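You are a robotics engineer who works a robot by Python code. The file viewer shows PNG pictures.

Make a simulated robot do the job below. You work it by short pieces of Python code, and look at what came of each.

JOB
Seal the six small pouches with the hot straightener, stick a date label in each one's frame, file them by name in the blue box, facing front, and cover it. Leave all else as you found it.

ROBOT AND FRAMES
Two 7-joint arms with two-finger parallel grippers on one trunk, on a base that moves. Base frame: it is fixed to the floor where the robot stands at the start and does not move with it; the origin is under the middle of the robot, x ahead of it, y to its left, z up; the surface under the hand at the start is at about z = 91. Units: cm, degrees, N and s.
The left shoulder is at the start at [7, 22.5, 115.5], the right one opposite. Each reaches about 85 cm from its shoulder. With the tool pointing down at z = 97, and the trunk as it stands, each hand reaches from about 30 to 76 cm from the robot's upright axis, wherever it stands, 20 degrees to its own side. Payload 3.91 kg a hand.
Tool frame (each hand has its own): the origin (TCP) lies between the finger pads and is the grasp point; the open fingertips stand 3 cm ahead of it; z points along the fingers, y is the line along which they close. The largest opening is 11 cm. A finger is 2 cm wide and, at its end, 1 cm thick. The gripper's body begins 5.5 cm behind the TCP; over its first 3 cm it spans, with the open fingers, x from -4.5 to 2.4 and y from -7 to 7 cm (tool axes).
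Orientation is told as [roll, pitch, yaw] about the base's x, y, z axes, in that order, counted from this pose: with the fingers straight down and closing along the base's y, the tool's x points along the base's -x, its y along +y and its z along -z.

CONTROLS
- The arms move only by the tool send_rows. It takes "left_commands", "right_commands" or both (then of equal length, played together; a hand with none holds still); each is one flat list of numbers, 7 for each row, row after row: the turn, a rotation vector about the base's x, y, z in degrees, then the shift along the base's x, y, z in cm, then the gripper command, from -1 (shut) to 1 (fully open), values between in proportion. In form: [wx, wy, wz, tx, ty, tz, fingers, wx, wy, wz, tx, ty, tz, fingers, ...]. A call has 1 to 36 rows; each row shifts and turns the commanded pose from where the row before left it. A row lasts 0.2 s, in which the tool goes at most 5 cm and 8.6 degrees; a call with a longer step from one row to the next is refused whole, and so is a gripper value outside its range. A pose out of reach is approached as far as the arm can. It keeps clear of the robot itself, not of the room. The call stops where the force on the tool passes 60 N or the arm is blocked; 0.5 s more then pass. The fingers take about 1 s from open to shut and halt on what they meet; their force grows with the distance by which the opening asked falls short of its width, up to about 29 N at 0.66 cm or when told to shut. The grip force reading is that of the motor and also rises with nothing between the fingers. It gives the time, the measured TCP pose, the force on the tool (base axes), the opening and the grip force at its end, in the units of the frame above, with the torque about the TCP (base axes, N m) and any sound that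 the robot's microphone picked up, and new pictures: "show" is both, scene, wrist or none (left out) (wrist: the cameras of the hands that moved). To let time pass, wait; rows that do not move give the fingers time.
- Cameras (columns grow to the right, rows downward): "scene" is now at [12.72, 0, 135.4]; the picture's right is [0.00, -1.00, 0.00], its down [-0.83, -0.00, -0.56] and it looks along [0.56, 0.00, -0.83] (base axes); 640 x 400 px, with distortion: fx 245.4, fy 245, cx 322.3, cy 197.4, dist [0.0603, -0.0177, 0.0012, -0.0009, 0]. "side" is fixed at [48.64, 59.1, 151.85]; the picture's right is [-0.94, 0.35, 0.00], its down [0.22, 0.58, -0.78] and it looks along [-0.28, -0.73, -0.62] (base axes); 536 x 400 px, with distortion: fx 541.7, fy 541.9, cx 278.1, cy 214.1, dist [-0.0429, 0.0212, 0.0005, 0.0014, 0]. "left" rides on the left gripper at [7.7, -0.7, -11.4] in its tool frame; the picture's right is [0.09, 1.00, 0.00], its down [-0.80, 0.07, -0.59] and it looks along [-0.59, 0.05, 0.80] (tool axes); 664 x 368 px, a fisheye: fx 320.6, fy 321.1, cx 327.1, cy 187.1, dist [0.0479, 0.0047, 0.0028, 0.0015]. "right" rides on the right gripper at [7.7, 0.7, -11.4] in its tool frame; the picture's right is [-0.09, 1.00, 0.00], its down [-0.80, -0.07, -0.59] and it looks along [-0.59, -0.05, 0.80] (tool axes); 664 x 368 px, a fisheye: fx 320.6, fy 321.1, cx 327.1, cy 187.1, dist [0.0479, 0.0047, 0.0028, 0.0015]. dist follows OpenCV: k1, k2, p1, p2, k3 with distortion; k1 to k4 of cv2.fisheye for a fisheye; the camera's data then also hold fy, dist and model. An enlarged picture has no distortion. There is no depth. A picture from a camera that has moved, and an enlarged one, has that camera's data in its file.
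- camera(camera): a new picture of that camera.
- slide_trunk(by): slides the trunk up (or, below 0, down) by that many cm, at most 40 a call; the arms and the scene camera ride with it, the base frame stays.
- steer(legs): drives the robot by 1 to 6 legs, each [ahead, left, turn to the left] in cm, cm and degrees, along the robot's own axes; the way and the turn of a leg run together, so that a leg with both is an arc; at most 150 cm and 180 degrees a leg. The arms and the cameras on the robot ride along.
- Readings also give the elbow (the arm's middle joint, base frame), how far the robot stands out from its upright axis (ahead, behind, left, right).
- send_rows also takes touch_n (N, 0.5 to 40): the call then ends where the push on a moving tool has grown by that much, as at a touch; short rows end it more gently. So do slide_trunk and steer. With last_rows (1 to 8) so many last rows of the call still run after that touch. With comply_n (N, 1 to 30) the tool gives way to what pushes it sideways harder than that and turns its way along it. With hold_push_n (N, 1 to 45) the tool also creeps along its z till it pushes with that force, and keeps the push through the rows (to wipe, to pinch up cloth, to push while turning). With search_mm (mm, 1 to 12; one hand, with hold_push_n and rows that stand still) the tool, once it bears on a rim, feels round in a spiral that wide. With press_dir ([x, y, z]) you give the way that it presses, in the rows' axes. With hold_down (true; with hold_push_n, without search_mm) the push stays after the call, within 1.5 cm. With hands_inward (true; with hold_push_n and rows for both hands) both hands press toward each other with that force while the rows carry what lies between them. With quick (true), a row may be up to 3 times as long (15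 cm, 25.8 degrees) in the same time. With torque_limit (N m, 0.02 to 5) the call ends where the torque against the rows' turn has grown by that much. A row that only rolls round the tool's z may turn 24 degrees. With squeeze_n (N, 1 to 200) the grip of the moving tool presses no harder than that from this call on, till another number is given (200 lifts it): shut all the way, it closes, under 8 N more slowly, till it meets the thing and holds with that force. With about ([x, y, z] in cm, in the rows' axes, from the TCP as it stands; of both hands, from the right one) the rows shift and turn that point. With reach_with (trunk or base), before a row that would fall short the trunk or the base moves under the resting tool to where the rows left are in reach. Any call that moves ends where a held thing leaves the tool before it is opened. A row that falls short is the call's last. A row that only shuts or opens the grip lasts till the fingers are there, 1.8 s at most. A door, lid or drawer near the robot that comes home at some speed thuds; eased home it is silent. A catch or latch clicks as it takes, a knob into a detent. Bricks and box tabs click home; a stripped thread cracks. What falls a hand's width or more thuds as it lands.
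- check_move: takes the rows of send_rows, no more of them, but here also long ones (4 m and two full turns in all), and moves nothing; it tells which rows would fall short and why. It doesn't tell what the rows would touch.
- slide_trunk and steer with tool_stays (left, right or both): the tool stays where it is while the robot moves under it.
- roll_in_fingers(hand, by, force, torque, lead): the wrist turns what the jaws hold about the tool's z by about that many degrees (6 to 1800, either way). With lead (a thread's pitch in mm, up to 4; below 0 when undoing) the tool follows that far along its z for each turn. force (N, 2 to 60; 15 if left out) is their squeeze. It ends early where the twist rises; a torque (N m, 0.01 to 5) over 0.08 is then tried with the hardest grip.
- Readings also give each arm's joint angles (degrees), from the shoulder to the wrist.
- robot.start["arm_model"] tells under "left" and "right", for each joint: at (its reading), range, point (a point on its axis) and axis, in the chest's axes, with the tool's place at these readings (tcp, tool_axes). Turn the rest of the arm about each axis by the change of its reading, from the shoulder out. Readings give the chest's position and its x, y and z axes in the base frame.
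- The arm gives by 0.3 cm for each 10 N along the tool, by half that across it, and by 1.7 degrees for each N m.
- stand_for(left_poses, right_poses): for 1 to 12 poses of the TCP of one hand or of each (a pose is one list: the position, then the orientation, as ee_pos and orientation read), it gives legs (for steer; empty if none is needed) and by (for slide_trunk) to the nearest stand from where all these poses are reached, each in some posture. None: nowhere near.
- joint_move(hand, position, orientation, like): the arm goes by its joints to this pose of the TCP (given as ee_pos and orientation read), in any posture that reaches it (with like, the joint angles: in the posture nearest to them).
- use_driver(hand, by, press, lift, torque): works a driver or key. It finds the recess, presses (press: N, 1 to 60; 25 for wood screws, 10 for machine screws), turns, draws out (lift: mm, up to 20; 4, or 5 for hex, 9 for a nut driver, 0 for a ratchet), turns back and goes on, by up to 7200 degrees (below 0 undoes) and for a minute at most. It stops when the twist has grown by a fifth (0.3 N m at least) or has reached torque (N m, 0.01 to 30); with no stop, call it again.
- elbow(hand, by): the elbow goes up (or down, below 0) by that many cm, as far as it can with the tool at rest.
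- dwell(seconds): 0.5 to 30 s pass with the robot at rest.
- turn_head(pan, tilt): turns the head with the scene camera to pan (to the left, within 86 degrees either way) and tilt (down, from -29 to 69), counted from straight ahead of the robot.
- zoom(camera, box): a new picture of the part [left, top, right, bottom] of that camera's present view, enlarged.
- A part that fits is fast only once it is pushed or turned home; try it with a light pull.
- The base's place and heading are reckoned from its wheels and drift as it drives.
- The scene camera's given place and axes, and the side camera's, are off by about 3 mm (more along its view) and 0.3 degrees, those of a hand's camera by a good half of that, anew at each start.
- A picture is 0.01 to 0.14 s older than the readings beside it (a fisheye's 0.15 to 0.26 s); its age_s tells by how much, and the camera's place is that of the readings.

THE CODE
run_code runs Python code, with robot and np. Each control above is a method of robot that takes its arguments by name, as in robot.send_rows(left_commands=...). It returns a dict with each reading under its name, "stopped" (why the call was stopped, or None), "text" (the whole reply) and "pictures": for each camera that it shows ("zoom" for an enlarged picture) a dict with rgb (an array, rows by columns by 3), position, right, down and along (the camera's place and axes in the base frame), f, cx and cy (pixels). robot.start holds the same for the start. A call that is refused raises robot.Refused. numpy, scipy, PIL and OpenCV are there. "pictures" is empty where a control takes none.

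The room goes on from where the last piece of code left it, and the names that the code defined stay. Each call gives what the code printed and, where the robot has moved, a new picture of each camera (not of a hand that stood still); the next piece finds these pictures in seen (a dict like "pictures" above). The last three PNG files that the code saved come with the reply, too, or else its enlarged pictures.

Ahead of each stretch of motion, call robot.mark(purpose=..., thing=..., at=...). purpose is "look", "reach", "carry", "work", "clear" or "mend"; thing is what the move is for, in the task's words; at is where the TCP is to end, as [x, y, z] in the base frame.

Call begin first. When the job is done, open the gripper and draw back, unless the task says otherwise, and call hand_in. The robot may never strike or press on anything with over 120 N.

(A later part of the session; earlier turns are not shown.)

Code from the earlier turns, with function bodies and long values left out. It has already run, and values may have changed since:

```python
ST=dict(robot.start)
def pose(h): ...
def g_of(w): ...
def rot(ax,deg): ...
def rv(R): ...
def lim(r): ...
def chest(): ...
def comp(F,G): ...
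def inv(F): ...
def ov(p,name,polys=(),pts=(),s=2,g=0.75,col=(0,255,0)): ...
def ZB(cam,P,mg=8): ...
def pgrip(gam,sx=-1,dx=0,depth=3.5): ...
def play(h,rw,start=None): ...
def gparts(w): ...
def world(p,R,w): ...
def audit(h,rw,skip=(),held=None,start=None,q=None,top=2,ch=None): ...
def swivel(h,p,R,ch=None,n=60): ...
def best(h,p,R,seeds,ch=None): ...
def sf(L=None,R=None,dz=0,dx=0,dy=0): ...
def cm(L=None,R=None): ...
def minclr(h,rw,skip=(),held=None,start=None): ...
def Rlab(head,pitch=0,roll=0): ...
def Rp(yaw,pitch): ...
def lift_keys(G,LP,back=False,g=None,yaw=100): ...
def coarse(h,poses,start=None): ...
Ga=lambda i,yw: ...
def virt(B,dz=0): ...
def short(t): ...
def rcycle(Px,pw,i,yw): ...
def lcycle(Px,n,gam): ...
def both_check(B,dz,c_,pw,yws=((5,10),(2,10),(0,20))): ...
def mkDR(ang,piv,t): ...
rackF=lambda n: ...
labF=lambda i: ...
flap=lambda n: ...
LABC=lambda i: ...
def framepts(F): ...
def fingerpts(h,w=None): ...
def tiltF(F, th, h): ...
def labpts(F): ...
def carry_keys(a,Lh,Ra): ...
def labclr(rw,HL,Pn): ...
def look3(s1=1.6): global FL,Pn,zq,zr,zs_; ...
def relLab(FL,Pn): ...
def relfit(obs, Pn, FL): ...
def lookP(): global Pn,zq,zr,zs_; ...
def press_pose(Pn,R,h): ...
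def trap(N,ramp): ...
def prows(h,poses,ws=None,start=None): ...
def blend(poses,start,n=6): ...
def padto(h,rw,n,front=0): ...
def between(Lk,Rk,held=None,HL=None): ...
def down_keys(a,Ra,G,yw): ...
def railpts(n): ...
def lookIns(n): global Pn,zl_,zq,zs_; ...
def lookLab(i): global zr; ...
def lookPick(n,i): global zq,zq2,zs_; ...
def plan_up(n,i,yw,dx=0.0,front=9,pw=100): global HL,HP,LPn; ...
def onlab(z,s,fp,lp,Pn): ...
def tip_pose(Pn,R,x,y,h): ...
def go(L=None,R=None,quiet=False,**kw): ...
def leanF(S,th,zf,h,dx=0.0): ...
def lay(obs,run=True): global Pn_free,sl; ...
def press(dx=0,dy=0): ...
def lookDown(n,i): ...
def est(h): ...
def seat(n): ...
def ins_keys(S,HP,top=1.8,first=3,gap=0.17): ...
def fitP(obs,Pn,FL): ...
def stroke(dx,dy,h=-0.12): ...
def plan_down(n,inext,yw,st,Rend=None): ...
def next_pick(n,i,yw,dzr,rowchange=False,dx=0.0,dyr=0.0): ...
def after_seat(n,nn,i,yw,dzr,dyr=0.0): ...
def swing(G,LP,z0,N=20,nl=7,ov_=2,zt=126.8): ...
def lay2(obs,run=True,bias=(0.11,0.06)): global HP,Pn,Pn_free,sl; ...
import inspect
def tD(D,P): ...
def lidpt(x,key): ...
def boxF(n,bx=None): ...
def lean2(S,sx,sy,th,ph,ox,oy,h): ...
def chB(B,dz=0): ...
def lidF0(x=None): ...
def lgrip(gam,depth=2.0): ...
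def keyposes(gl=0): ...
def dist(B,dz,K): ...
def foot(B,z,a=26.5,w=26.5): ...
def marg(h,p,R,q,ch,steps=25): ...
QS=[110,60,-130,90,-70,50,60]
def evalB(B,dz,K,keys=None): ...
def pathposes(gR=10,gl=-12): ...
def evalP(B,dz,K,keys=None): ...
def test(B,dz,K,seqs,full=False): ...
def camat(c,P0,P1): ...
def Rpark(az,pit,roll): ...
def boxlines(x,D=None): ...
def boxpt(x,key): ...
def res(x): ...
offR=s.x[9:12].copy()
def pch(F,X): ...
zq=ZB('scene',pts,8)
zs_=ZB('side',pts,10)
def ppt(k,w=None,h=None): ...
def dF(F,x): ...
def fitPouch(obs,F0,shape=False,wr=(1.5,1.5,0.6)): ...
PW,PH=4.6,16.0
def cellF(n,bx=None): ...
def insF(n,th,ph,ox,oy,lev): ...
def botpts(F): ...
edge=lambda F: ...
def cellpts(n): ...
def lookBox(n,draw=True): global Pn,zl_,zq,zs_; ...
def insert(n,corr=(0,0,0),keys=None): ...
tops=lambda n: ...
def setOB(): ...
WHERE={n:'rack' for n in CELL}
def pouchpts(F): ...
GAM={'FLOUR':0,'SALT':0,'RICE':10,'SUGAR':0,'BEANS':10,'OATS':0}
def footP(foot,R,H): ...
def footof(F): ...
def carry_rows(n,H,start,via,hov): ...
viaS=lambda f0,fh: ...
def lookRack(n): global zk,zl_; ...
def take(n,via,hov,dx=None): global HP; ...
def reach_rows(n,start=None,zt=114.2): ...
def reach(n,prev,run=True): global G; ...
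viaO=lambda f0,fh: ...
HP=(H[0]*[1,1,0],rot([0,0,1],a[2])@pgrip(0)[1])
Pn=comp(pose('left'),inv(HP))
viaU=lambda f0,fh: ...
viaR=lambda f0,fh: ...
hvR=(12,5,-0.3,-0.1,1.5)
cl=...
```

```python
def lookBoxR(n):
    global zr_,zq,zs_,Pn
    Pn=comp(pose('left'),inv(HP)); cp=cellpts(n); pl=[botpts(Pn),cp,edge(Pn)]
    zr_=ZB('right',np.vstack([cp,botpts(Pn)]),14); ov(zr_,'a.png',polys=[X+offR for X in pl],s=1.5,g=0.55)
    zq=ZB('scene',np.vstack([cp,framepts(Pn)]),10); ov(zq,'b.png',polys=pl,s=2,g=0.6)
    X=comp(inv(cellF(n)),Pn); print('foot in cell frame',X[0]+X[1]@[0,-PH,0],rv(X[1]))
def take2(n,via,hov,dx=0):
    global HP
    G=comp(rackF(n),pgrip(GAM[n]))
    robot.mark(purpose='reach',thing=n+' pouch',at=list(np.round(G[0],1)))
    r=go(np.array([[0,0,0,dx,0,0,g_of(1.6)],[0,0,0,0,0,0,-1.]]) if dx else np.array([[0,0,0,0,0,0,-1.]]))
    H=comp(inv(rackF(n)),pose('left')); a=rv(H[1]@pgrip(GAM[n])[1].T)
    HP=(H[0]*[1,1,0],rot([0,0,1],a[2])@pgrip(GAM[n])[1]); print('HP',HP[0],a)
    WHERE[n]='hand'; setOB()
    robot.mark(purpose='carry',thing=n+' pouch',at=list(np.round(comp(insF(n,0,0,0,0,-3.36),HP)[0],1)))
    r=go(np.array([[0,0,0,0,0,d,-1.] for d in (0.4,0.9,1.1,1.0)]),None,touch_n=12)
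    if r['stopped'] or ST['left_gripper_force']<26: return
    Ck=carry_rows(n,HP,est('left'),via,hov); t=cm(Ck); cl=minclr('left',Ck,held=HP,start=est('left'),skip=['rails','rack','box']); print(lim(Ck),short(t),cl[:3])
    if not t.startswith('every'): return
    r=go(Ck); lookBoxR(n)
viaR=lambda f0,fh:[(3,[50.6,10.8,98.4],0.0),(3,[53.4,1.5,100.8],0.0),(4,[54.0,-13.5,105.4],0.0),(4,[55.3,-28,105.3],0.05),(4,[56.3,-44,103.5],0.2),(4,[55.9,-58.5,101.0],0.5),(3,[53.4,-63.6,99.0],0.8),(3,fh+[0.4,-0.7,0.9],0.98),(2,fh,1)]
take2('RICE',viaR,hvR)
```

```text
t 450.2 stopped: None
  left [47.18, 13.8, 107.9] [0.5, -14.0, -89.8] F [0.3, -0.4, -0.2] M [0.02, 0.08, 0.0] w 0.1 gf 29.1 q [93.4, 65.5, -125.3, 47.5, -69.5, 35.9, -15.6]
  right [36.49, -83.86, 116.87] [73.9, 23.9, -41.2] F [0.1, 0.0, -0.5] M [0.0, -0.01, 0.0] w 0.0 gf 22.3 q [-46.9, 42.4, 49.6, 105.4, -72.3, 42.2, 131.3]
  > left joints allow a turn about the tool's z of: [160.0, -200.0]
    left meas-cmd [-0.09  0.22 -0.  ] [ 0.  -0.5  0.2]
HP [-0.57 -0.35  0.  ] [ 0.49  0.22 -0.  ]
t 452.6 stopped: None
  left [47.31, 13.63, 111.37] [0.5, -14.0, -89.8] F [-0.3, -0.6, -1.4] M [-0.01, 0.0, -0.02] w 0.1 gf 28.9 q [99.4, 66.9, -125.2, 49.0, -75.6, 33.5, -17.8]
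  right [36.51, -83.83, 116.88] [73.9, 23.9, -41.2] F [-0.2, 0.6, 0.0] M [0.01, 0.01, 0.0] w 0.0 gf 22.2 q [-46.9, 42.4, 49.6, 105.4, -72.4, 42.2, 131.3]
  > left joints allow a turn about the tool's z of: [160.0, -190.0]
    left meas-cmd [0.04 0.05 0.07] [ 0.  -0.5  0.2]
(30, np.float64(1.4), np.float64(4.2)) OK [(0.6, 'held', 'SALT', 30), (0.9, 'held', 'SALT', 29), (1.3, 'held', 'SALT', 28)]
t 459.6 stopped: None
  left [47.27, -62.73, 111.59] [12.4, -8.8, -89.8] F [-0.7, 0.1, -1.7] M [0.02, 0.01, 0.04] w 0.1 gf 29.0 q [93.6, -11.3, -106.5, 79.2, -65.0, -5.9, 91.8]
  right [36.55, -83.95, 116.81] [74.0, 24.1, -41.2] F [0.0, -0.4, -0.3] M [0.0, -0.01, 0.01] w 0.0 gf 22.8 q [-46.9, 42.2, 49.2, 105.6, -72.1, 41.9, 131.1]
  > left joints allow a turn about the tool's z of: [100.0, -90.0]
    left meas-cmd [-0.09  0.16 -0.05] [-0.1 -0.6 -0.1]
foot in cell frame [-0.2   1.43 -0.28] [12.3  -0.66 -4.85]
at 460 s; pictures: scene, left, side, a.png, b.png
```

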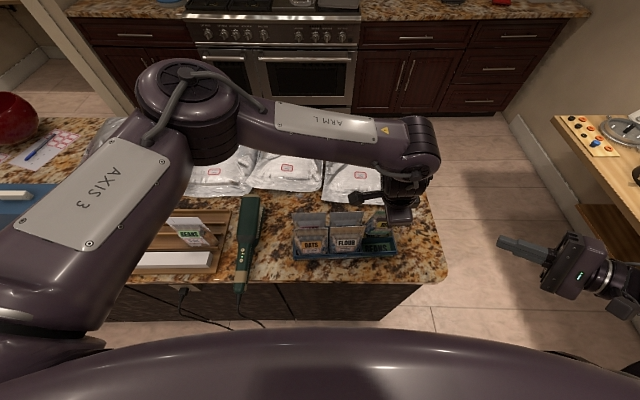

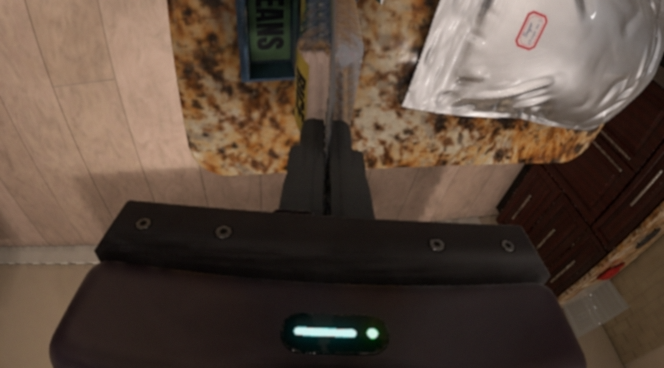

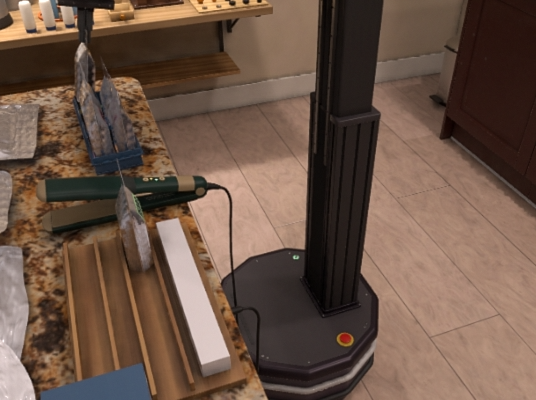

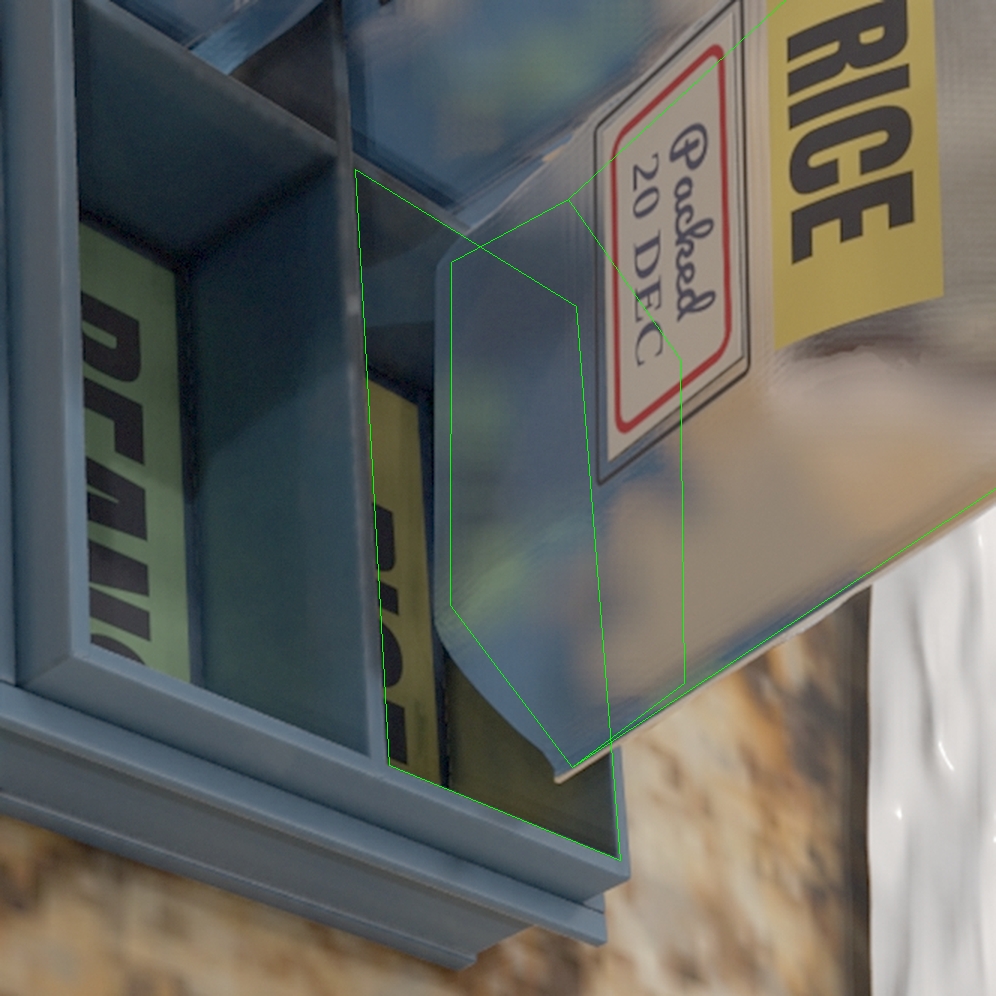

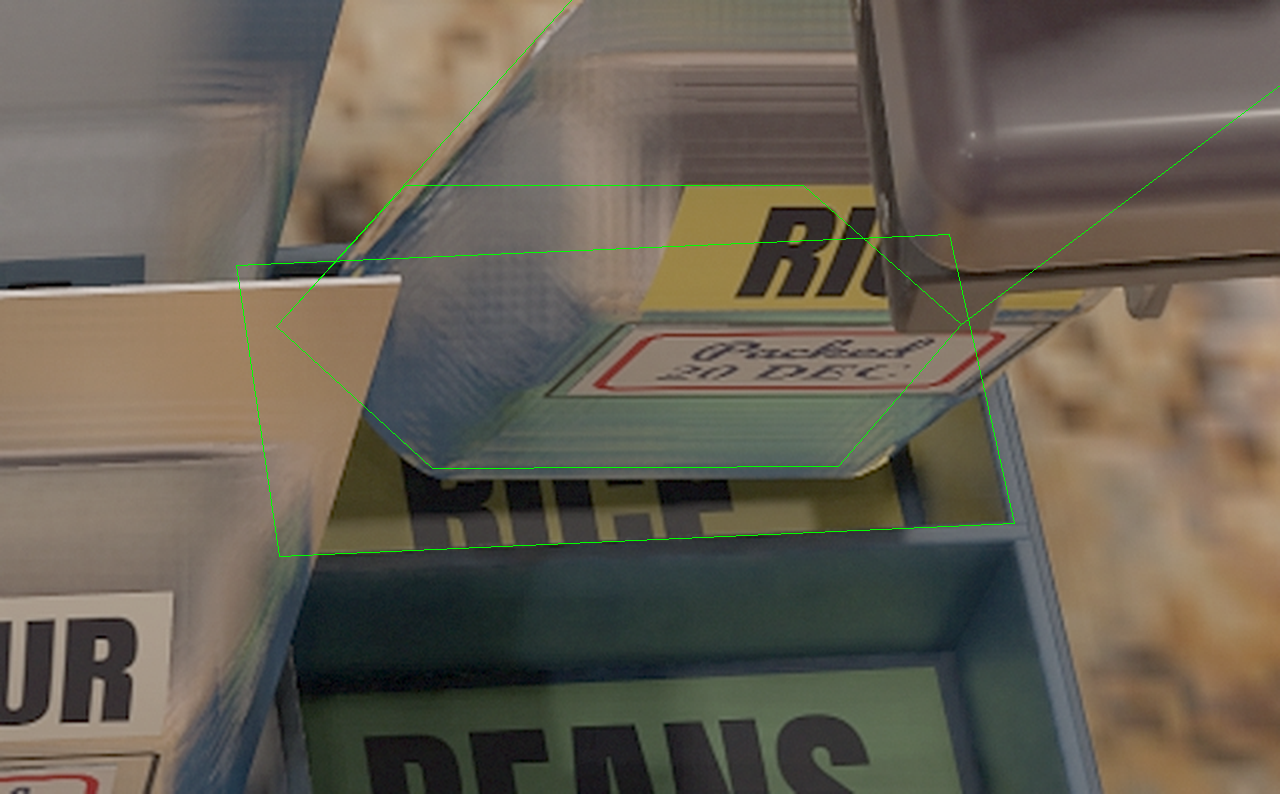

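```python
obs=[(zr_,1.5,{'BR':(556,781),'f3':(595,127),'f2':(598,485),'f1':(750,372)},offR),(zq,2,{'f3':(545,398),'f0':(630,322),'f1':(1062,322)},np.zeros(3))]
F=fitPouch(obs,Pn); X=comp(inv(cellF('RICE')),F); print('true foot',footof(X),rv(X[1]))
Xe=comp(inv(cellF('RICE')),comp(est('left'),inv(HP))); print('est foot',footof(Xe))
```

```text
fit [ 0.25 -0.09  0.02 -0.65  0.01 -0.24] res [-0.   -0.05  0.04  0.05  0.02 -0.   -0.    0.    0.04  0.02 -0.01  0.03 -0.04  0.02]
true foot [-0.02  1.29 -0.1 ] [11.65 -0.6  -5.09]
est foot [-0.14  1.44 -0.24]
at 460 s; pictures: none, as the robot has not moved
```

```python
r=insert('RICE',corr=(0.13,0.1,0.13),keys=[(2,(12,5,-0.25,-0.15,0.25)),(2,(11.5,5,0.1,0.15,0.1)),(2,(6,2.7,0.04,0.14,-0.8)),(3,(0,0,0,0.03,-2.4)),(2,(0,0,0,0,-3.7))]); lookBoxR('RICE')
```

```text
t 463.5 stopped: stopped in row 11 (left hand): the force on the tool changed by as much as was asked; the commanded pose now lies on the row's line, as far along as the tool got
  left [50.54, -61.36, 107.21] [0.1, -14.0, -86.7] F [-0.5, 1.3, -0.7] M [-0.05, 0.06, -0.07] w 0.1 gf 28.5 q [86.1, -7.5, -107.5, 67.1, -58.9, 5.3, 79.6]
  right [36.56, -83.97, 116.8] [74.0, 24.1, -41.2] F [-0.3, 0.0, 0.0] M [0.0, -0.02, 0.01] w 0.0 gf 22.5 q [-46.9, 42.3, 49.2, 105.5, -72.1, 42.0, 131.1]
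  > left joints allow a turn about the tool's z of: [140.0, -120.0]
  > stopped in row 11 (left hand): the force on the tool changed by as much as was asked; the commanded pose now lies on the row's line, as far along as the tool got
foot in cell frame [-0.08 -3.31 -0.31] [0.1 0.  0. ]
foot in cell frame [-0.08 -3.31 -0.31] [0.1 0.  0. ]
at 463 s; pictures: scene, left, side, a.png, b.png
```

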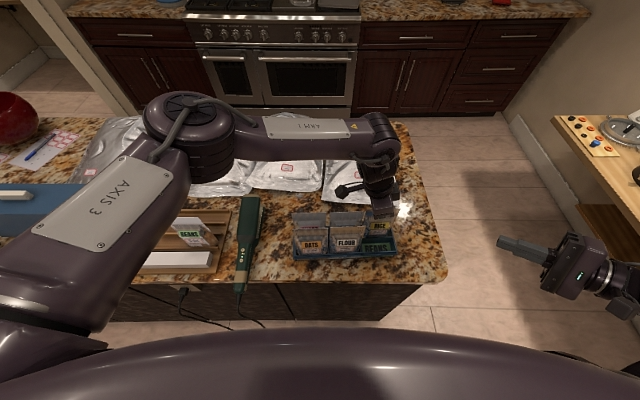

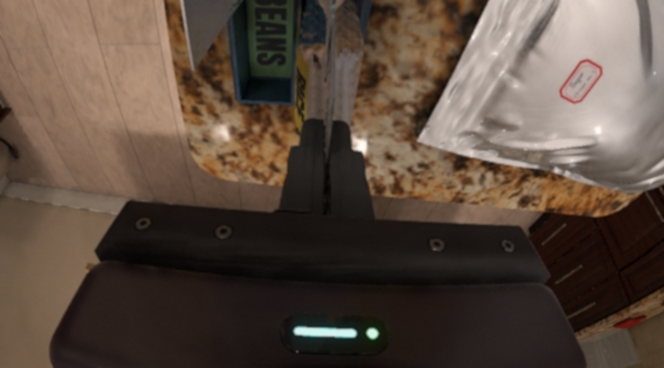

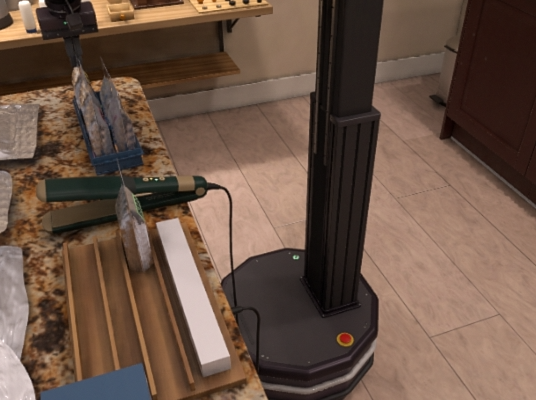

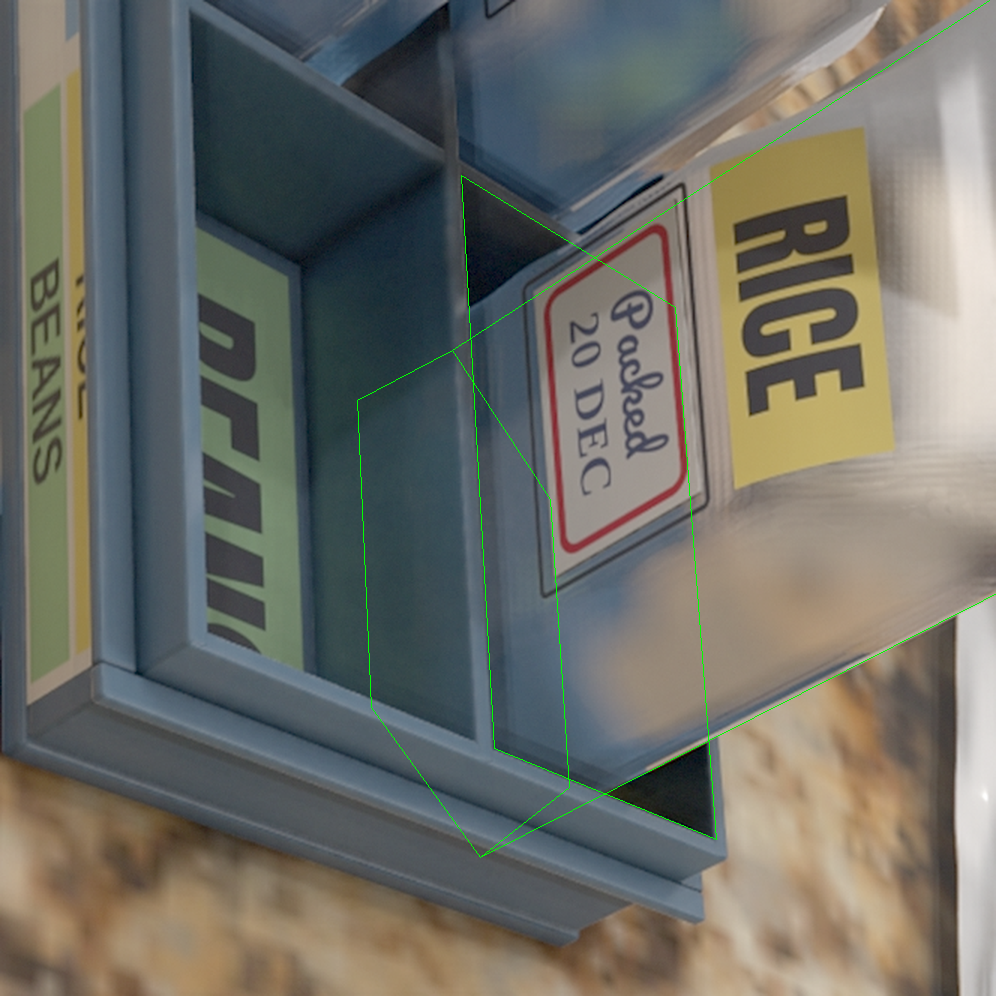

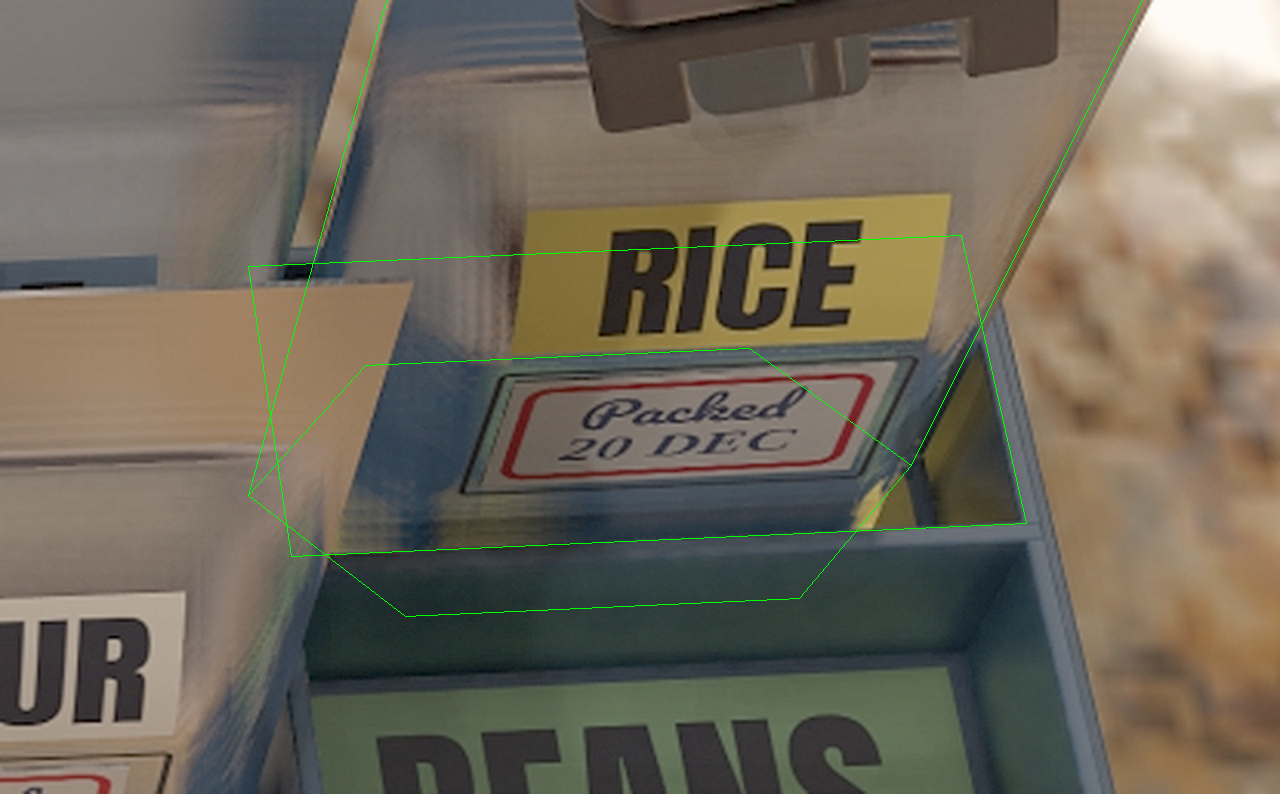

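```python
WHERE['RICE']='box'; setOB()
viaB=lambda f0,fh:[(3,[44.6,-10.6,100.6],0.0),(3,[41.2,-19.5,102.7],0.0),(3,[39.2,-30,102.4],0.1),(4,[38.6,-45,101.0],0.35),(4,[39.8,-59.5,99.5],0.7),(3,[43.2,-63.6,98.2],0.92),(2,fh+[-0.7,-0.7,0.7],0.99),(2,fh,1)]
hvB=(12,5,-0.05,-0.05,1.5)
for g_ in (14,20):
    GAM['BEANS']=g_; Lk,G=reach_rows('BEANS'); H=pgrip(g_); G1=(G[0]+[0,0,3.4],G[1])
    WHERE['BEANS']='hand'; setOB(); Ck=carry_rows('BEANS',H,G1,viaB,hvB)
    cl=minclr('left',Ck,held=H,start=G1,skip=['rails','rack','counter']); WHERE['BEANS']='rack'; setOB()
    ps=play('left',Lk)[3::4]+[G,G1]+play('left',Ck,G1)[2::3]+[comp(insF('BEANS',*a),H) for a in ((12,5,0,0,0.2),(6,2.5,0,0,-0.8),(0,0,0,0,-3.6))]
    print(g_,lim(Lk),lim(Ck),short(cm(coarse('left',ps))),[marg('left',*P,QS,chest())[:2] for P in (G,*ps[-11:])])
print([x for x in sorted(cl,key=lambda x:x[3])]); print(minclr('left',Lk,skip=['RICE','RICEf','BEANS','BEANSf'])[:3])
```

```text
14 (23, np.float64(0.3), np.float64(4.7)) (24, np.float64(1.2), np.float64(4.3)) OK [(23, 3), (13, 5), (15, 5), (12, 4), (15, 5), (28, 5), (13, 2), (10, 2), (11, 2), (11, 2), (15, 2), (18, 2)]
20 (23, np.float64(0.7), np.float64(4.7)) (24, np.float64(1.2), np.float64(4.3)) OK [(25, 5), (14, 3), (16, 3), (12, 4), (14, 4), (26, 5), (19, 2), (15, 2), (17, 5), (17, 5), (21, 2), (23, 2)]
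[(2.5, 'held', 'bar', 1), (4.0, 'held', 'bar', 2), (5.5, 'held', 'bar', 3), (4.4, 'held', 'str2', 4), (3.9, 'held', 'str2', 5), (4.2, 'held', 'str2', 6), (4.1, 'held', 'str2', 7), (4.0, 'held', 'str2', 8), (3.9, 'held', 'str2', 9), (2.4, 'held', 'OATS', 10), (2.1, 'held', 'OATS', 11), (2.2, 'held', 'OATS', 12), (2.1, 'held', 'OATS', 13), (1.9, 'held', 'OATS', 14), (2.0, 'held', 'FLOUR', 15), (1.8, 'held', 'FLOUR', 16), (1.6, 'held', 'FLOUR', 17), (1.7, 'held', 'FLOUR', 18), (2.0, 'held', 'FLOUR', 19), (2.0, 'held', 'FLOUR', 20), (1.8, 'held', 'FLOUR', 21), (1.1, 'held', 'RICE', 22), (0.7, 'held', 'RICE', 23), (0.4, 'held', 'RICE', 24)]
[(3.5, 'fing', 'SALTf', 1), (3.6, 'fing', 'SALTf', 6), (3.7, 'fing', 'SALTf', 2)]
at 463 s; pictures: scene, side
```

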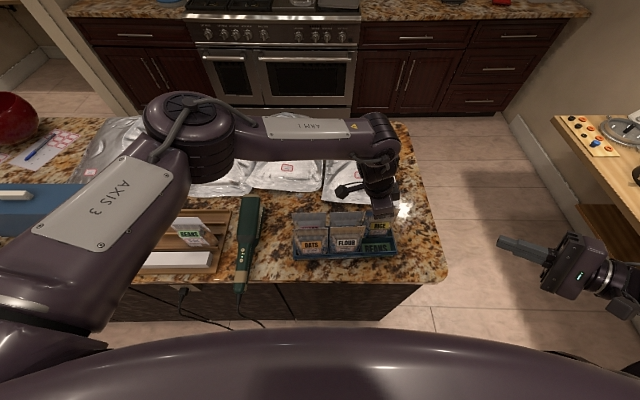

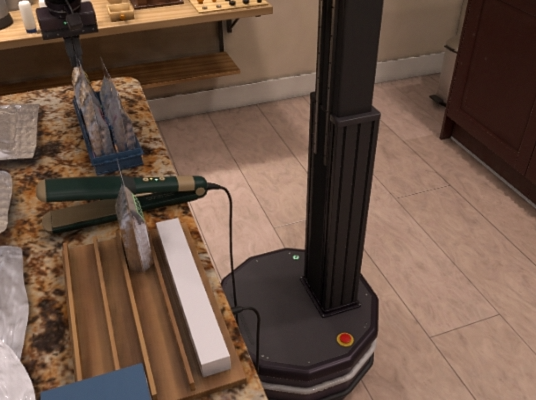

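```python
GAM['BEANS']=14
Lk=reach('BEANS','RICE')
```

```text
(23, np.float64(0.3), np.float64(4.7)) OK [(3.5, 'fing', 'SALTf', 1), (3.6, 'fing', 'SALTf', 6)]
t 469.8 stopped: None
  left [47.22, -8.77, 107.75] [-0.2, -13.9, -89.7] F [-0.8, -0.8, 0.4] M [0.01, 0.01, -0.01] w 2.62 gf 0.0 q [93.7, 72.4, -114.2, 95.7, -63.9, 11.9, 23.3]
  right [36.53, -83.92, 116.74] [73.8, 24.0, -41.2] F [0.2, 0.3, -0.7] M [0.0, 0.01, 0.01] w 0.0 gf 23.2 q [-46.7, 42.5, 48.9, 104.9, -72.2, 42.1, 130.7]
  > left joints allow a turn about the tool's z of: [200.0, -150.0]
    left meas-cmd [-0.1  -0.   -0.15] [0.1 0.2 0.2]
[-0.1  -0.   -0.15]
at 470 s; pictures: scene, left, side, a.png, b.png, c.png
```

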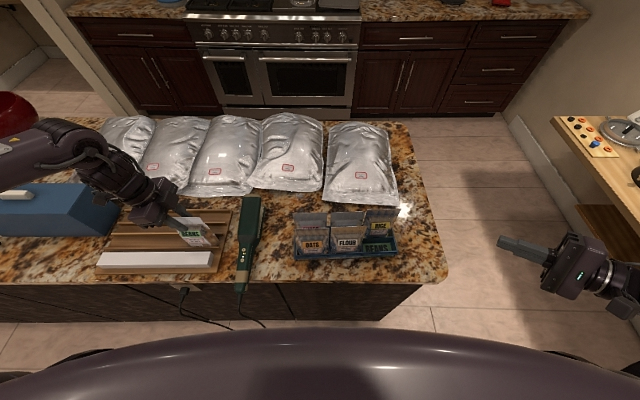

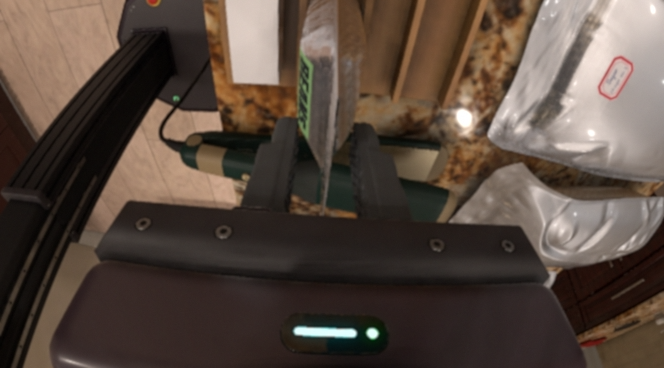

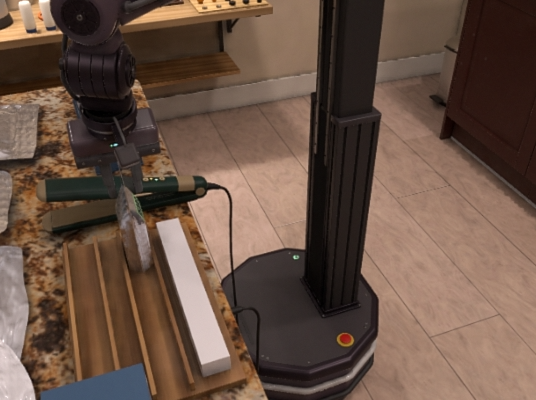

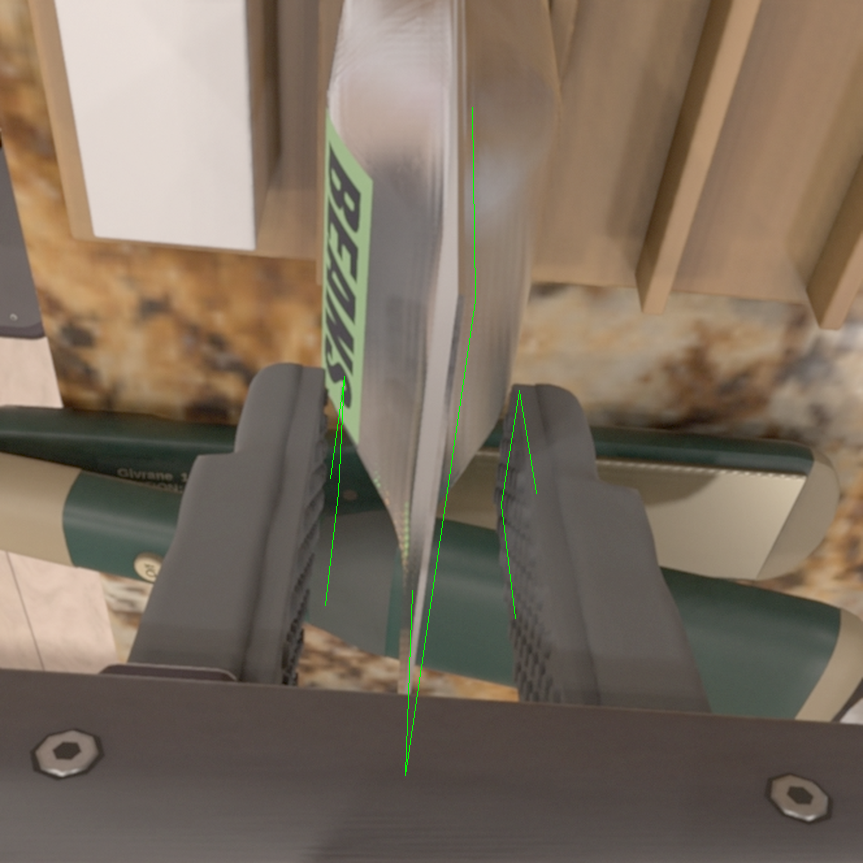

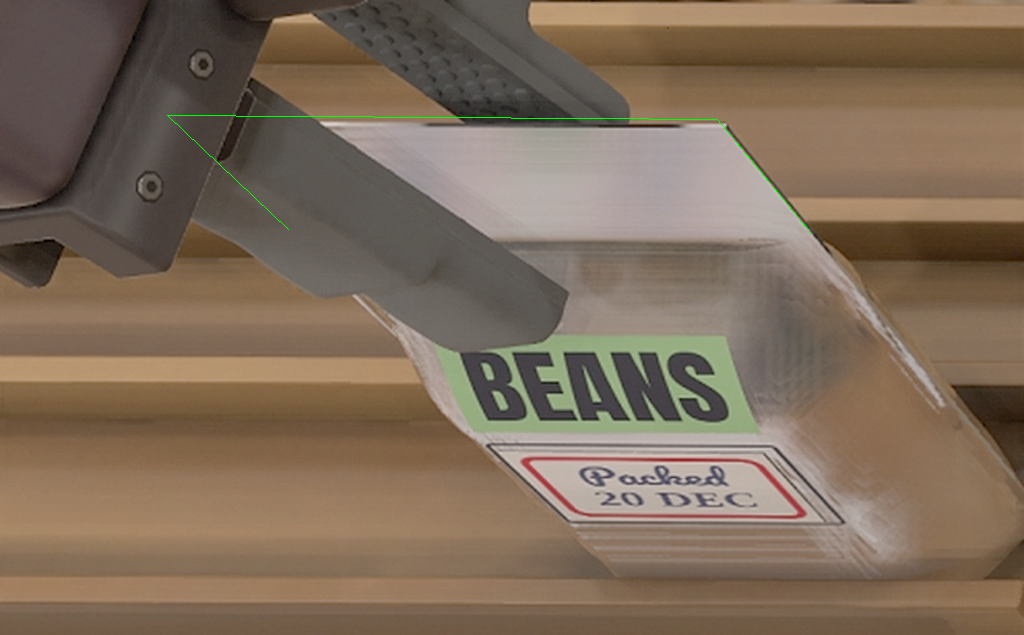

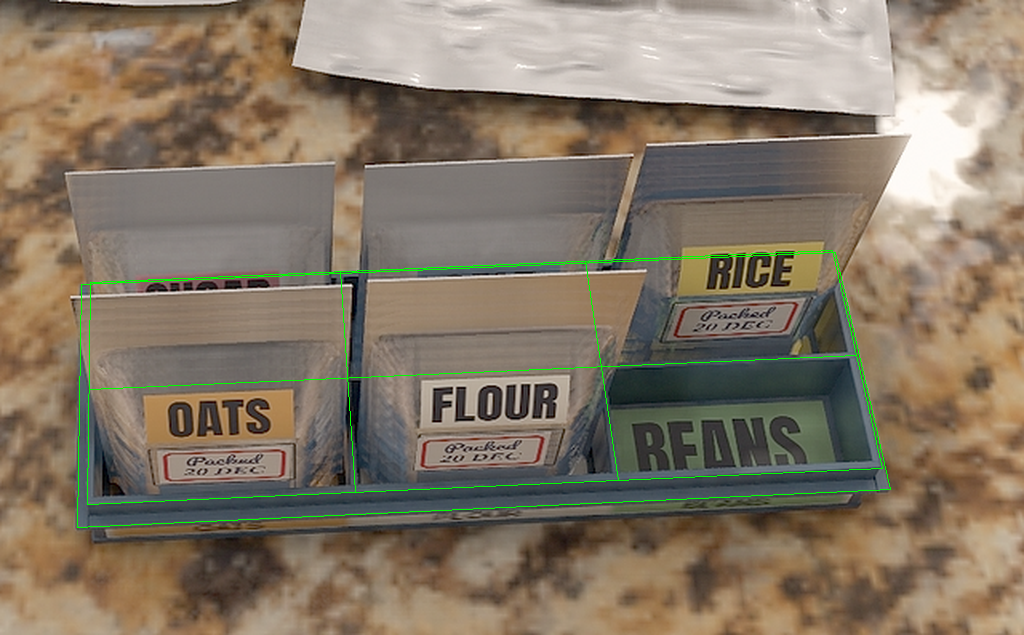

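```python
src=inspect.getsource(take2).replace('[0,0,0,dx,0,0,g_of(1.6)]','[0,0,0,*dx,g_of(1.6)]'); exec(src)
take2('BEANS',viaB,hvB,dx=(0,0,0.13))
```

```text
t 470.8 stopped: None
  left [47.27, -8.81, 108.01] [0.0, -14.0, -89.7] F [-0.1, 0.5, -0.4] M [-0.02, -0.13, 0.06] w 0.09 gf 29.4 q [93.9, 72.5, -114.0, 95.9, -64.1, 11.8, 23.4]
  right [36.56, -83.92, 116.74] [73.8, 24.0, -41.2] F [0.6, -0.6, 1.4] M [-0.02, -0.01, 0.01] w 0.0 gf 22.4 q [-46.8, 42.5, 49.0, 104.9, -72.2, 42.1, 130.7]
  > left joints allow a turn about the tool's z of: [200.0, -150.0]
    left meas-cmd [-0.05 -0.04 -0.02] [ 0.  -0.   0.2]
HP [-0.31 -0.24  0.  ] [ 0.   0.2 -0. ]
t 472.6 stopped: None
  left [47.19, -8.76, 111.35] [-0.2, -14.0, -89.7] F [-0.5, 0.5, -1.1] M [0.03, -0.01, 0.01] w 0.09 gf 29.5 q [101.0, 73.8, -115.7, 98.1, -69.0, 13.6, 24.3]
  right [36.53, -83.9, 116.75] [73.8, 24.0, -41.2] F [-0.4, 0.0, 0.1] M [-0.01, 0.0, 0.0] w 0.0 gf 22.7 q [-46.8, 42.5, 49.3, 105.2, -72.3, 42.1, 131.0]
  > left joints allow a turn about the tool's z of: [200.0, -150.0]
    left meas-cmd [-0.13  0.01 -0.08] [-0.   0.2  0.2]
(24, np.float64(1.2), np.float64(4.3)) OK [(0.4, 'held', 'RICE', 24), (0.7, 'held', 'RICE', 23), (1.1, 'held', 'RICE', 22)]
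t 478.0 stopped: None
  left [42.54, -63.71, 111.7] [12.1, -8.8, -89.8] F [0.0, -0.2, -1.0] M [0.03, 0.07, -0.03] w 0.09 gf 28.9 q [96.5, -13.8, -107.6, 86.2, -64.8, -6.1, 101.0]
  right [36.52, -84.1, 116.68] [74.0, 24.1, -41.1] F [-0.1, -0.2, 0.5] M [-0.03, 0.0, -0.05] w 0.0 gf 22.5 q [-46.9, 42.1, 49.5, 105.8, -72.3, 41.8, 131.4]
  > left joints allow a turn about the tool's z of: [70.0, -80.0]
    left meas-cmd [-0.15 -0.25 -0.1 ] [-0.1  0.1 -0.1]
foot in cell frame [0.24 1.44 0.04] [12.   -0.72 -4.86]
at 478 s; pictures: scene, left, side, a.png, b.png
```

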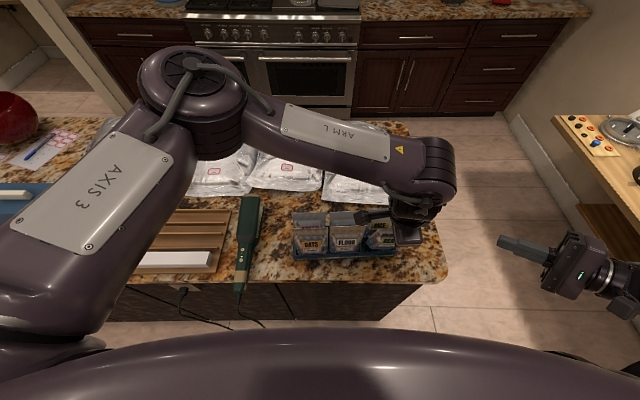

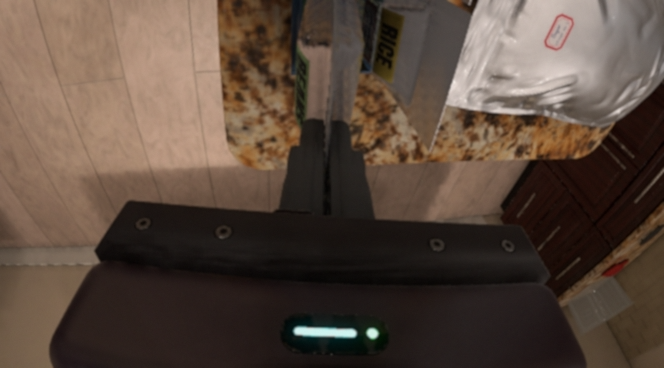

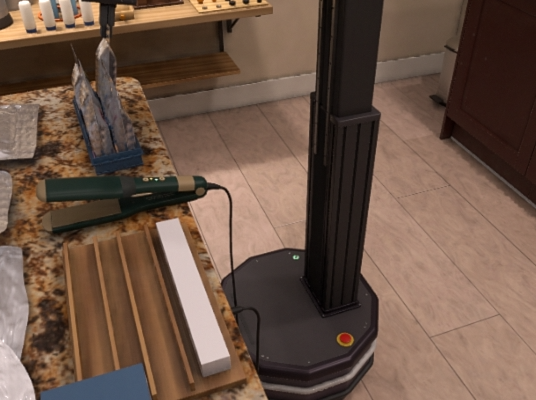

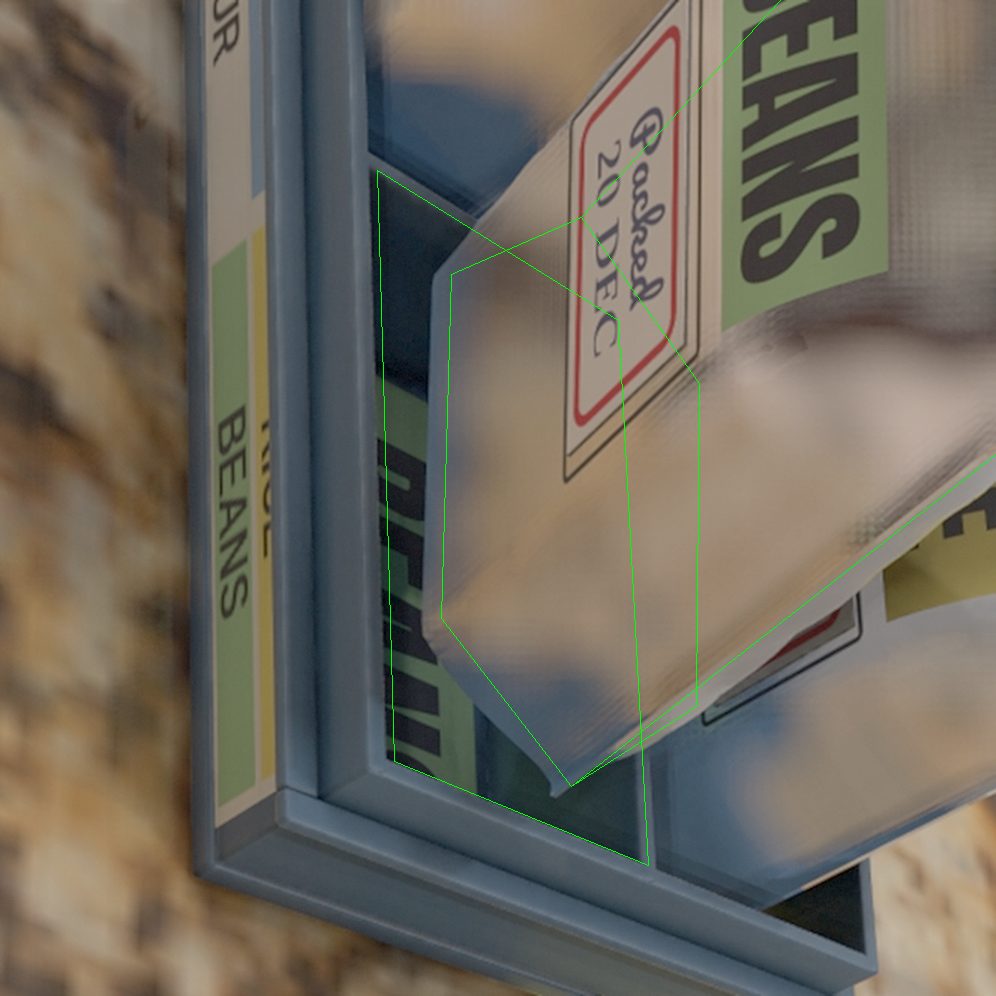

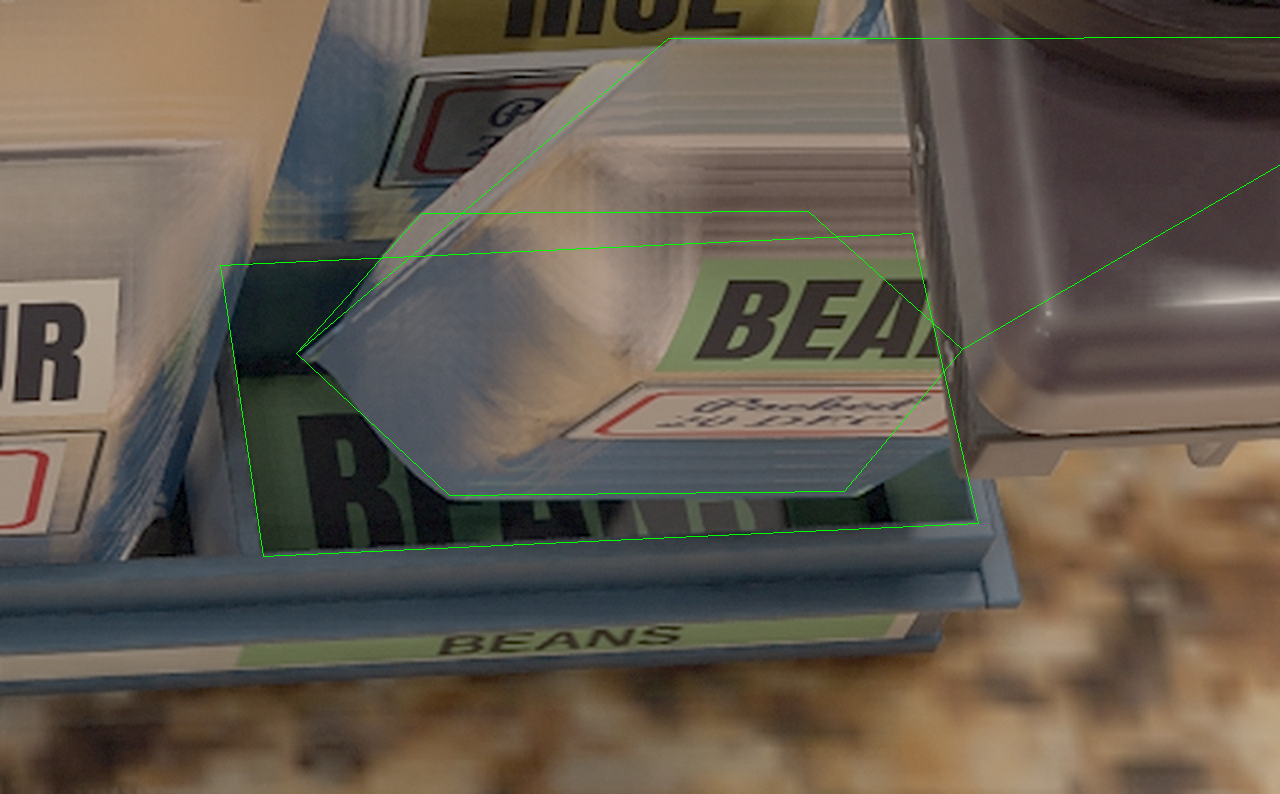

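```python
obs=[(zr_,1.5,{'BR':(562,799),'f3':(580,119),'f2':(573,486),'f1':(708,359)},offR),(zq,2,{'BL':(299,360),'f3':(561,439),'f0':(640,382)},np.zeros(3))]
F=fitPouch(obs,Pn); X=comp(inv(cellF('BEANS')),F); print('true foot',footof(X),rv(X[1]))
Fe=comp(est('left'),inv(HP)); cr_=footof(Fe)-footof(F); print('corr',cr_)
if np.abs(cr_).max()<0.4:
    r=insert('BEANS',corr=0.75*cr_,keys=[(2,(12,5,-0.2,-0.15,0.25)),(2,(11.5,5,0.1,0.12,0.1)),(2,(6,2.7,0.04,0.12,-0.8)),(3,(0,0,0,0.03,-2.4)),(2,(0,0,0,0,-3.7))]); lookBoxR('BEANS')
```

```text
fit [ 0.18 -0.12  0.12  0.12  0.02 -0.37] res [-0.01 -0.09  0.04  0.12  0.03 -0.03  0.   -0.01  0.02  0.02 -0.04  0.02  0.03  0.05]
true foot [0.3 1.3 0.1] [12.12 -0.66 -5.22]
corr [0.14 0.21 0.19]
t 481.5 stopped: None
  left [45.94, -61.87, 107.32] [0.3, -13.8, -86.6] F [0.6, -0.4, 1.3] M [0.06, -0.01, 0.01] w 0.09 gf 29.0 q [88.7, -6.7, -109.6, 77.9, -56.7, 2.7, 89.0]
  right [36.49, -84.06, 116.71] [74.0, 24.1, -41.1] F [-0.6, 0.1, -0.4] M [0.03, 0.0, 0.01] w 0.0 gf 22.5 q [-46.9, 42.1, 49.6, 105.8, -72.3, 41.9, 131.3]
  > left joints allow a turn about the tool's z of: [130.0, -100.0]
    left meas-cmd [-0.01 -0.17  0.19] [ 0.1 -0.2  0.1]
foot in cell frame [-0.15 -3.31 -0.26] [ 0.29  0.15 -0.2 ]
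foot in cell frame [-0.15 -3.31 -0.26] [ 0.29  0.15 -0.2 ]
at 482 s; pictures: scene, left, side, a.png, b.png
```

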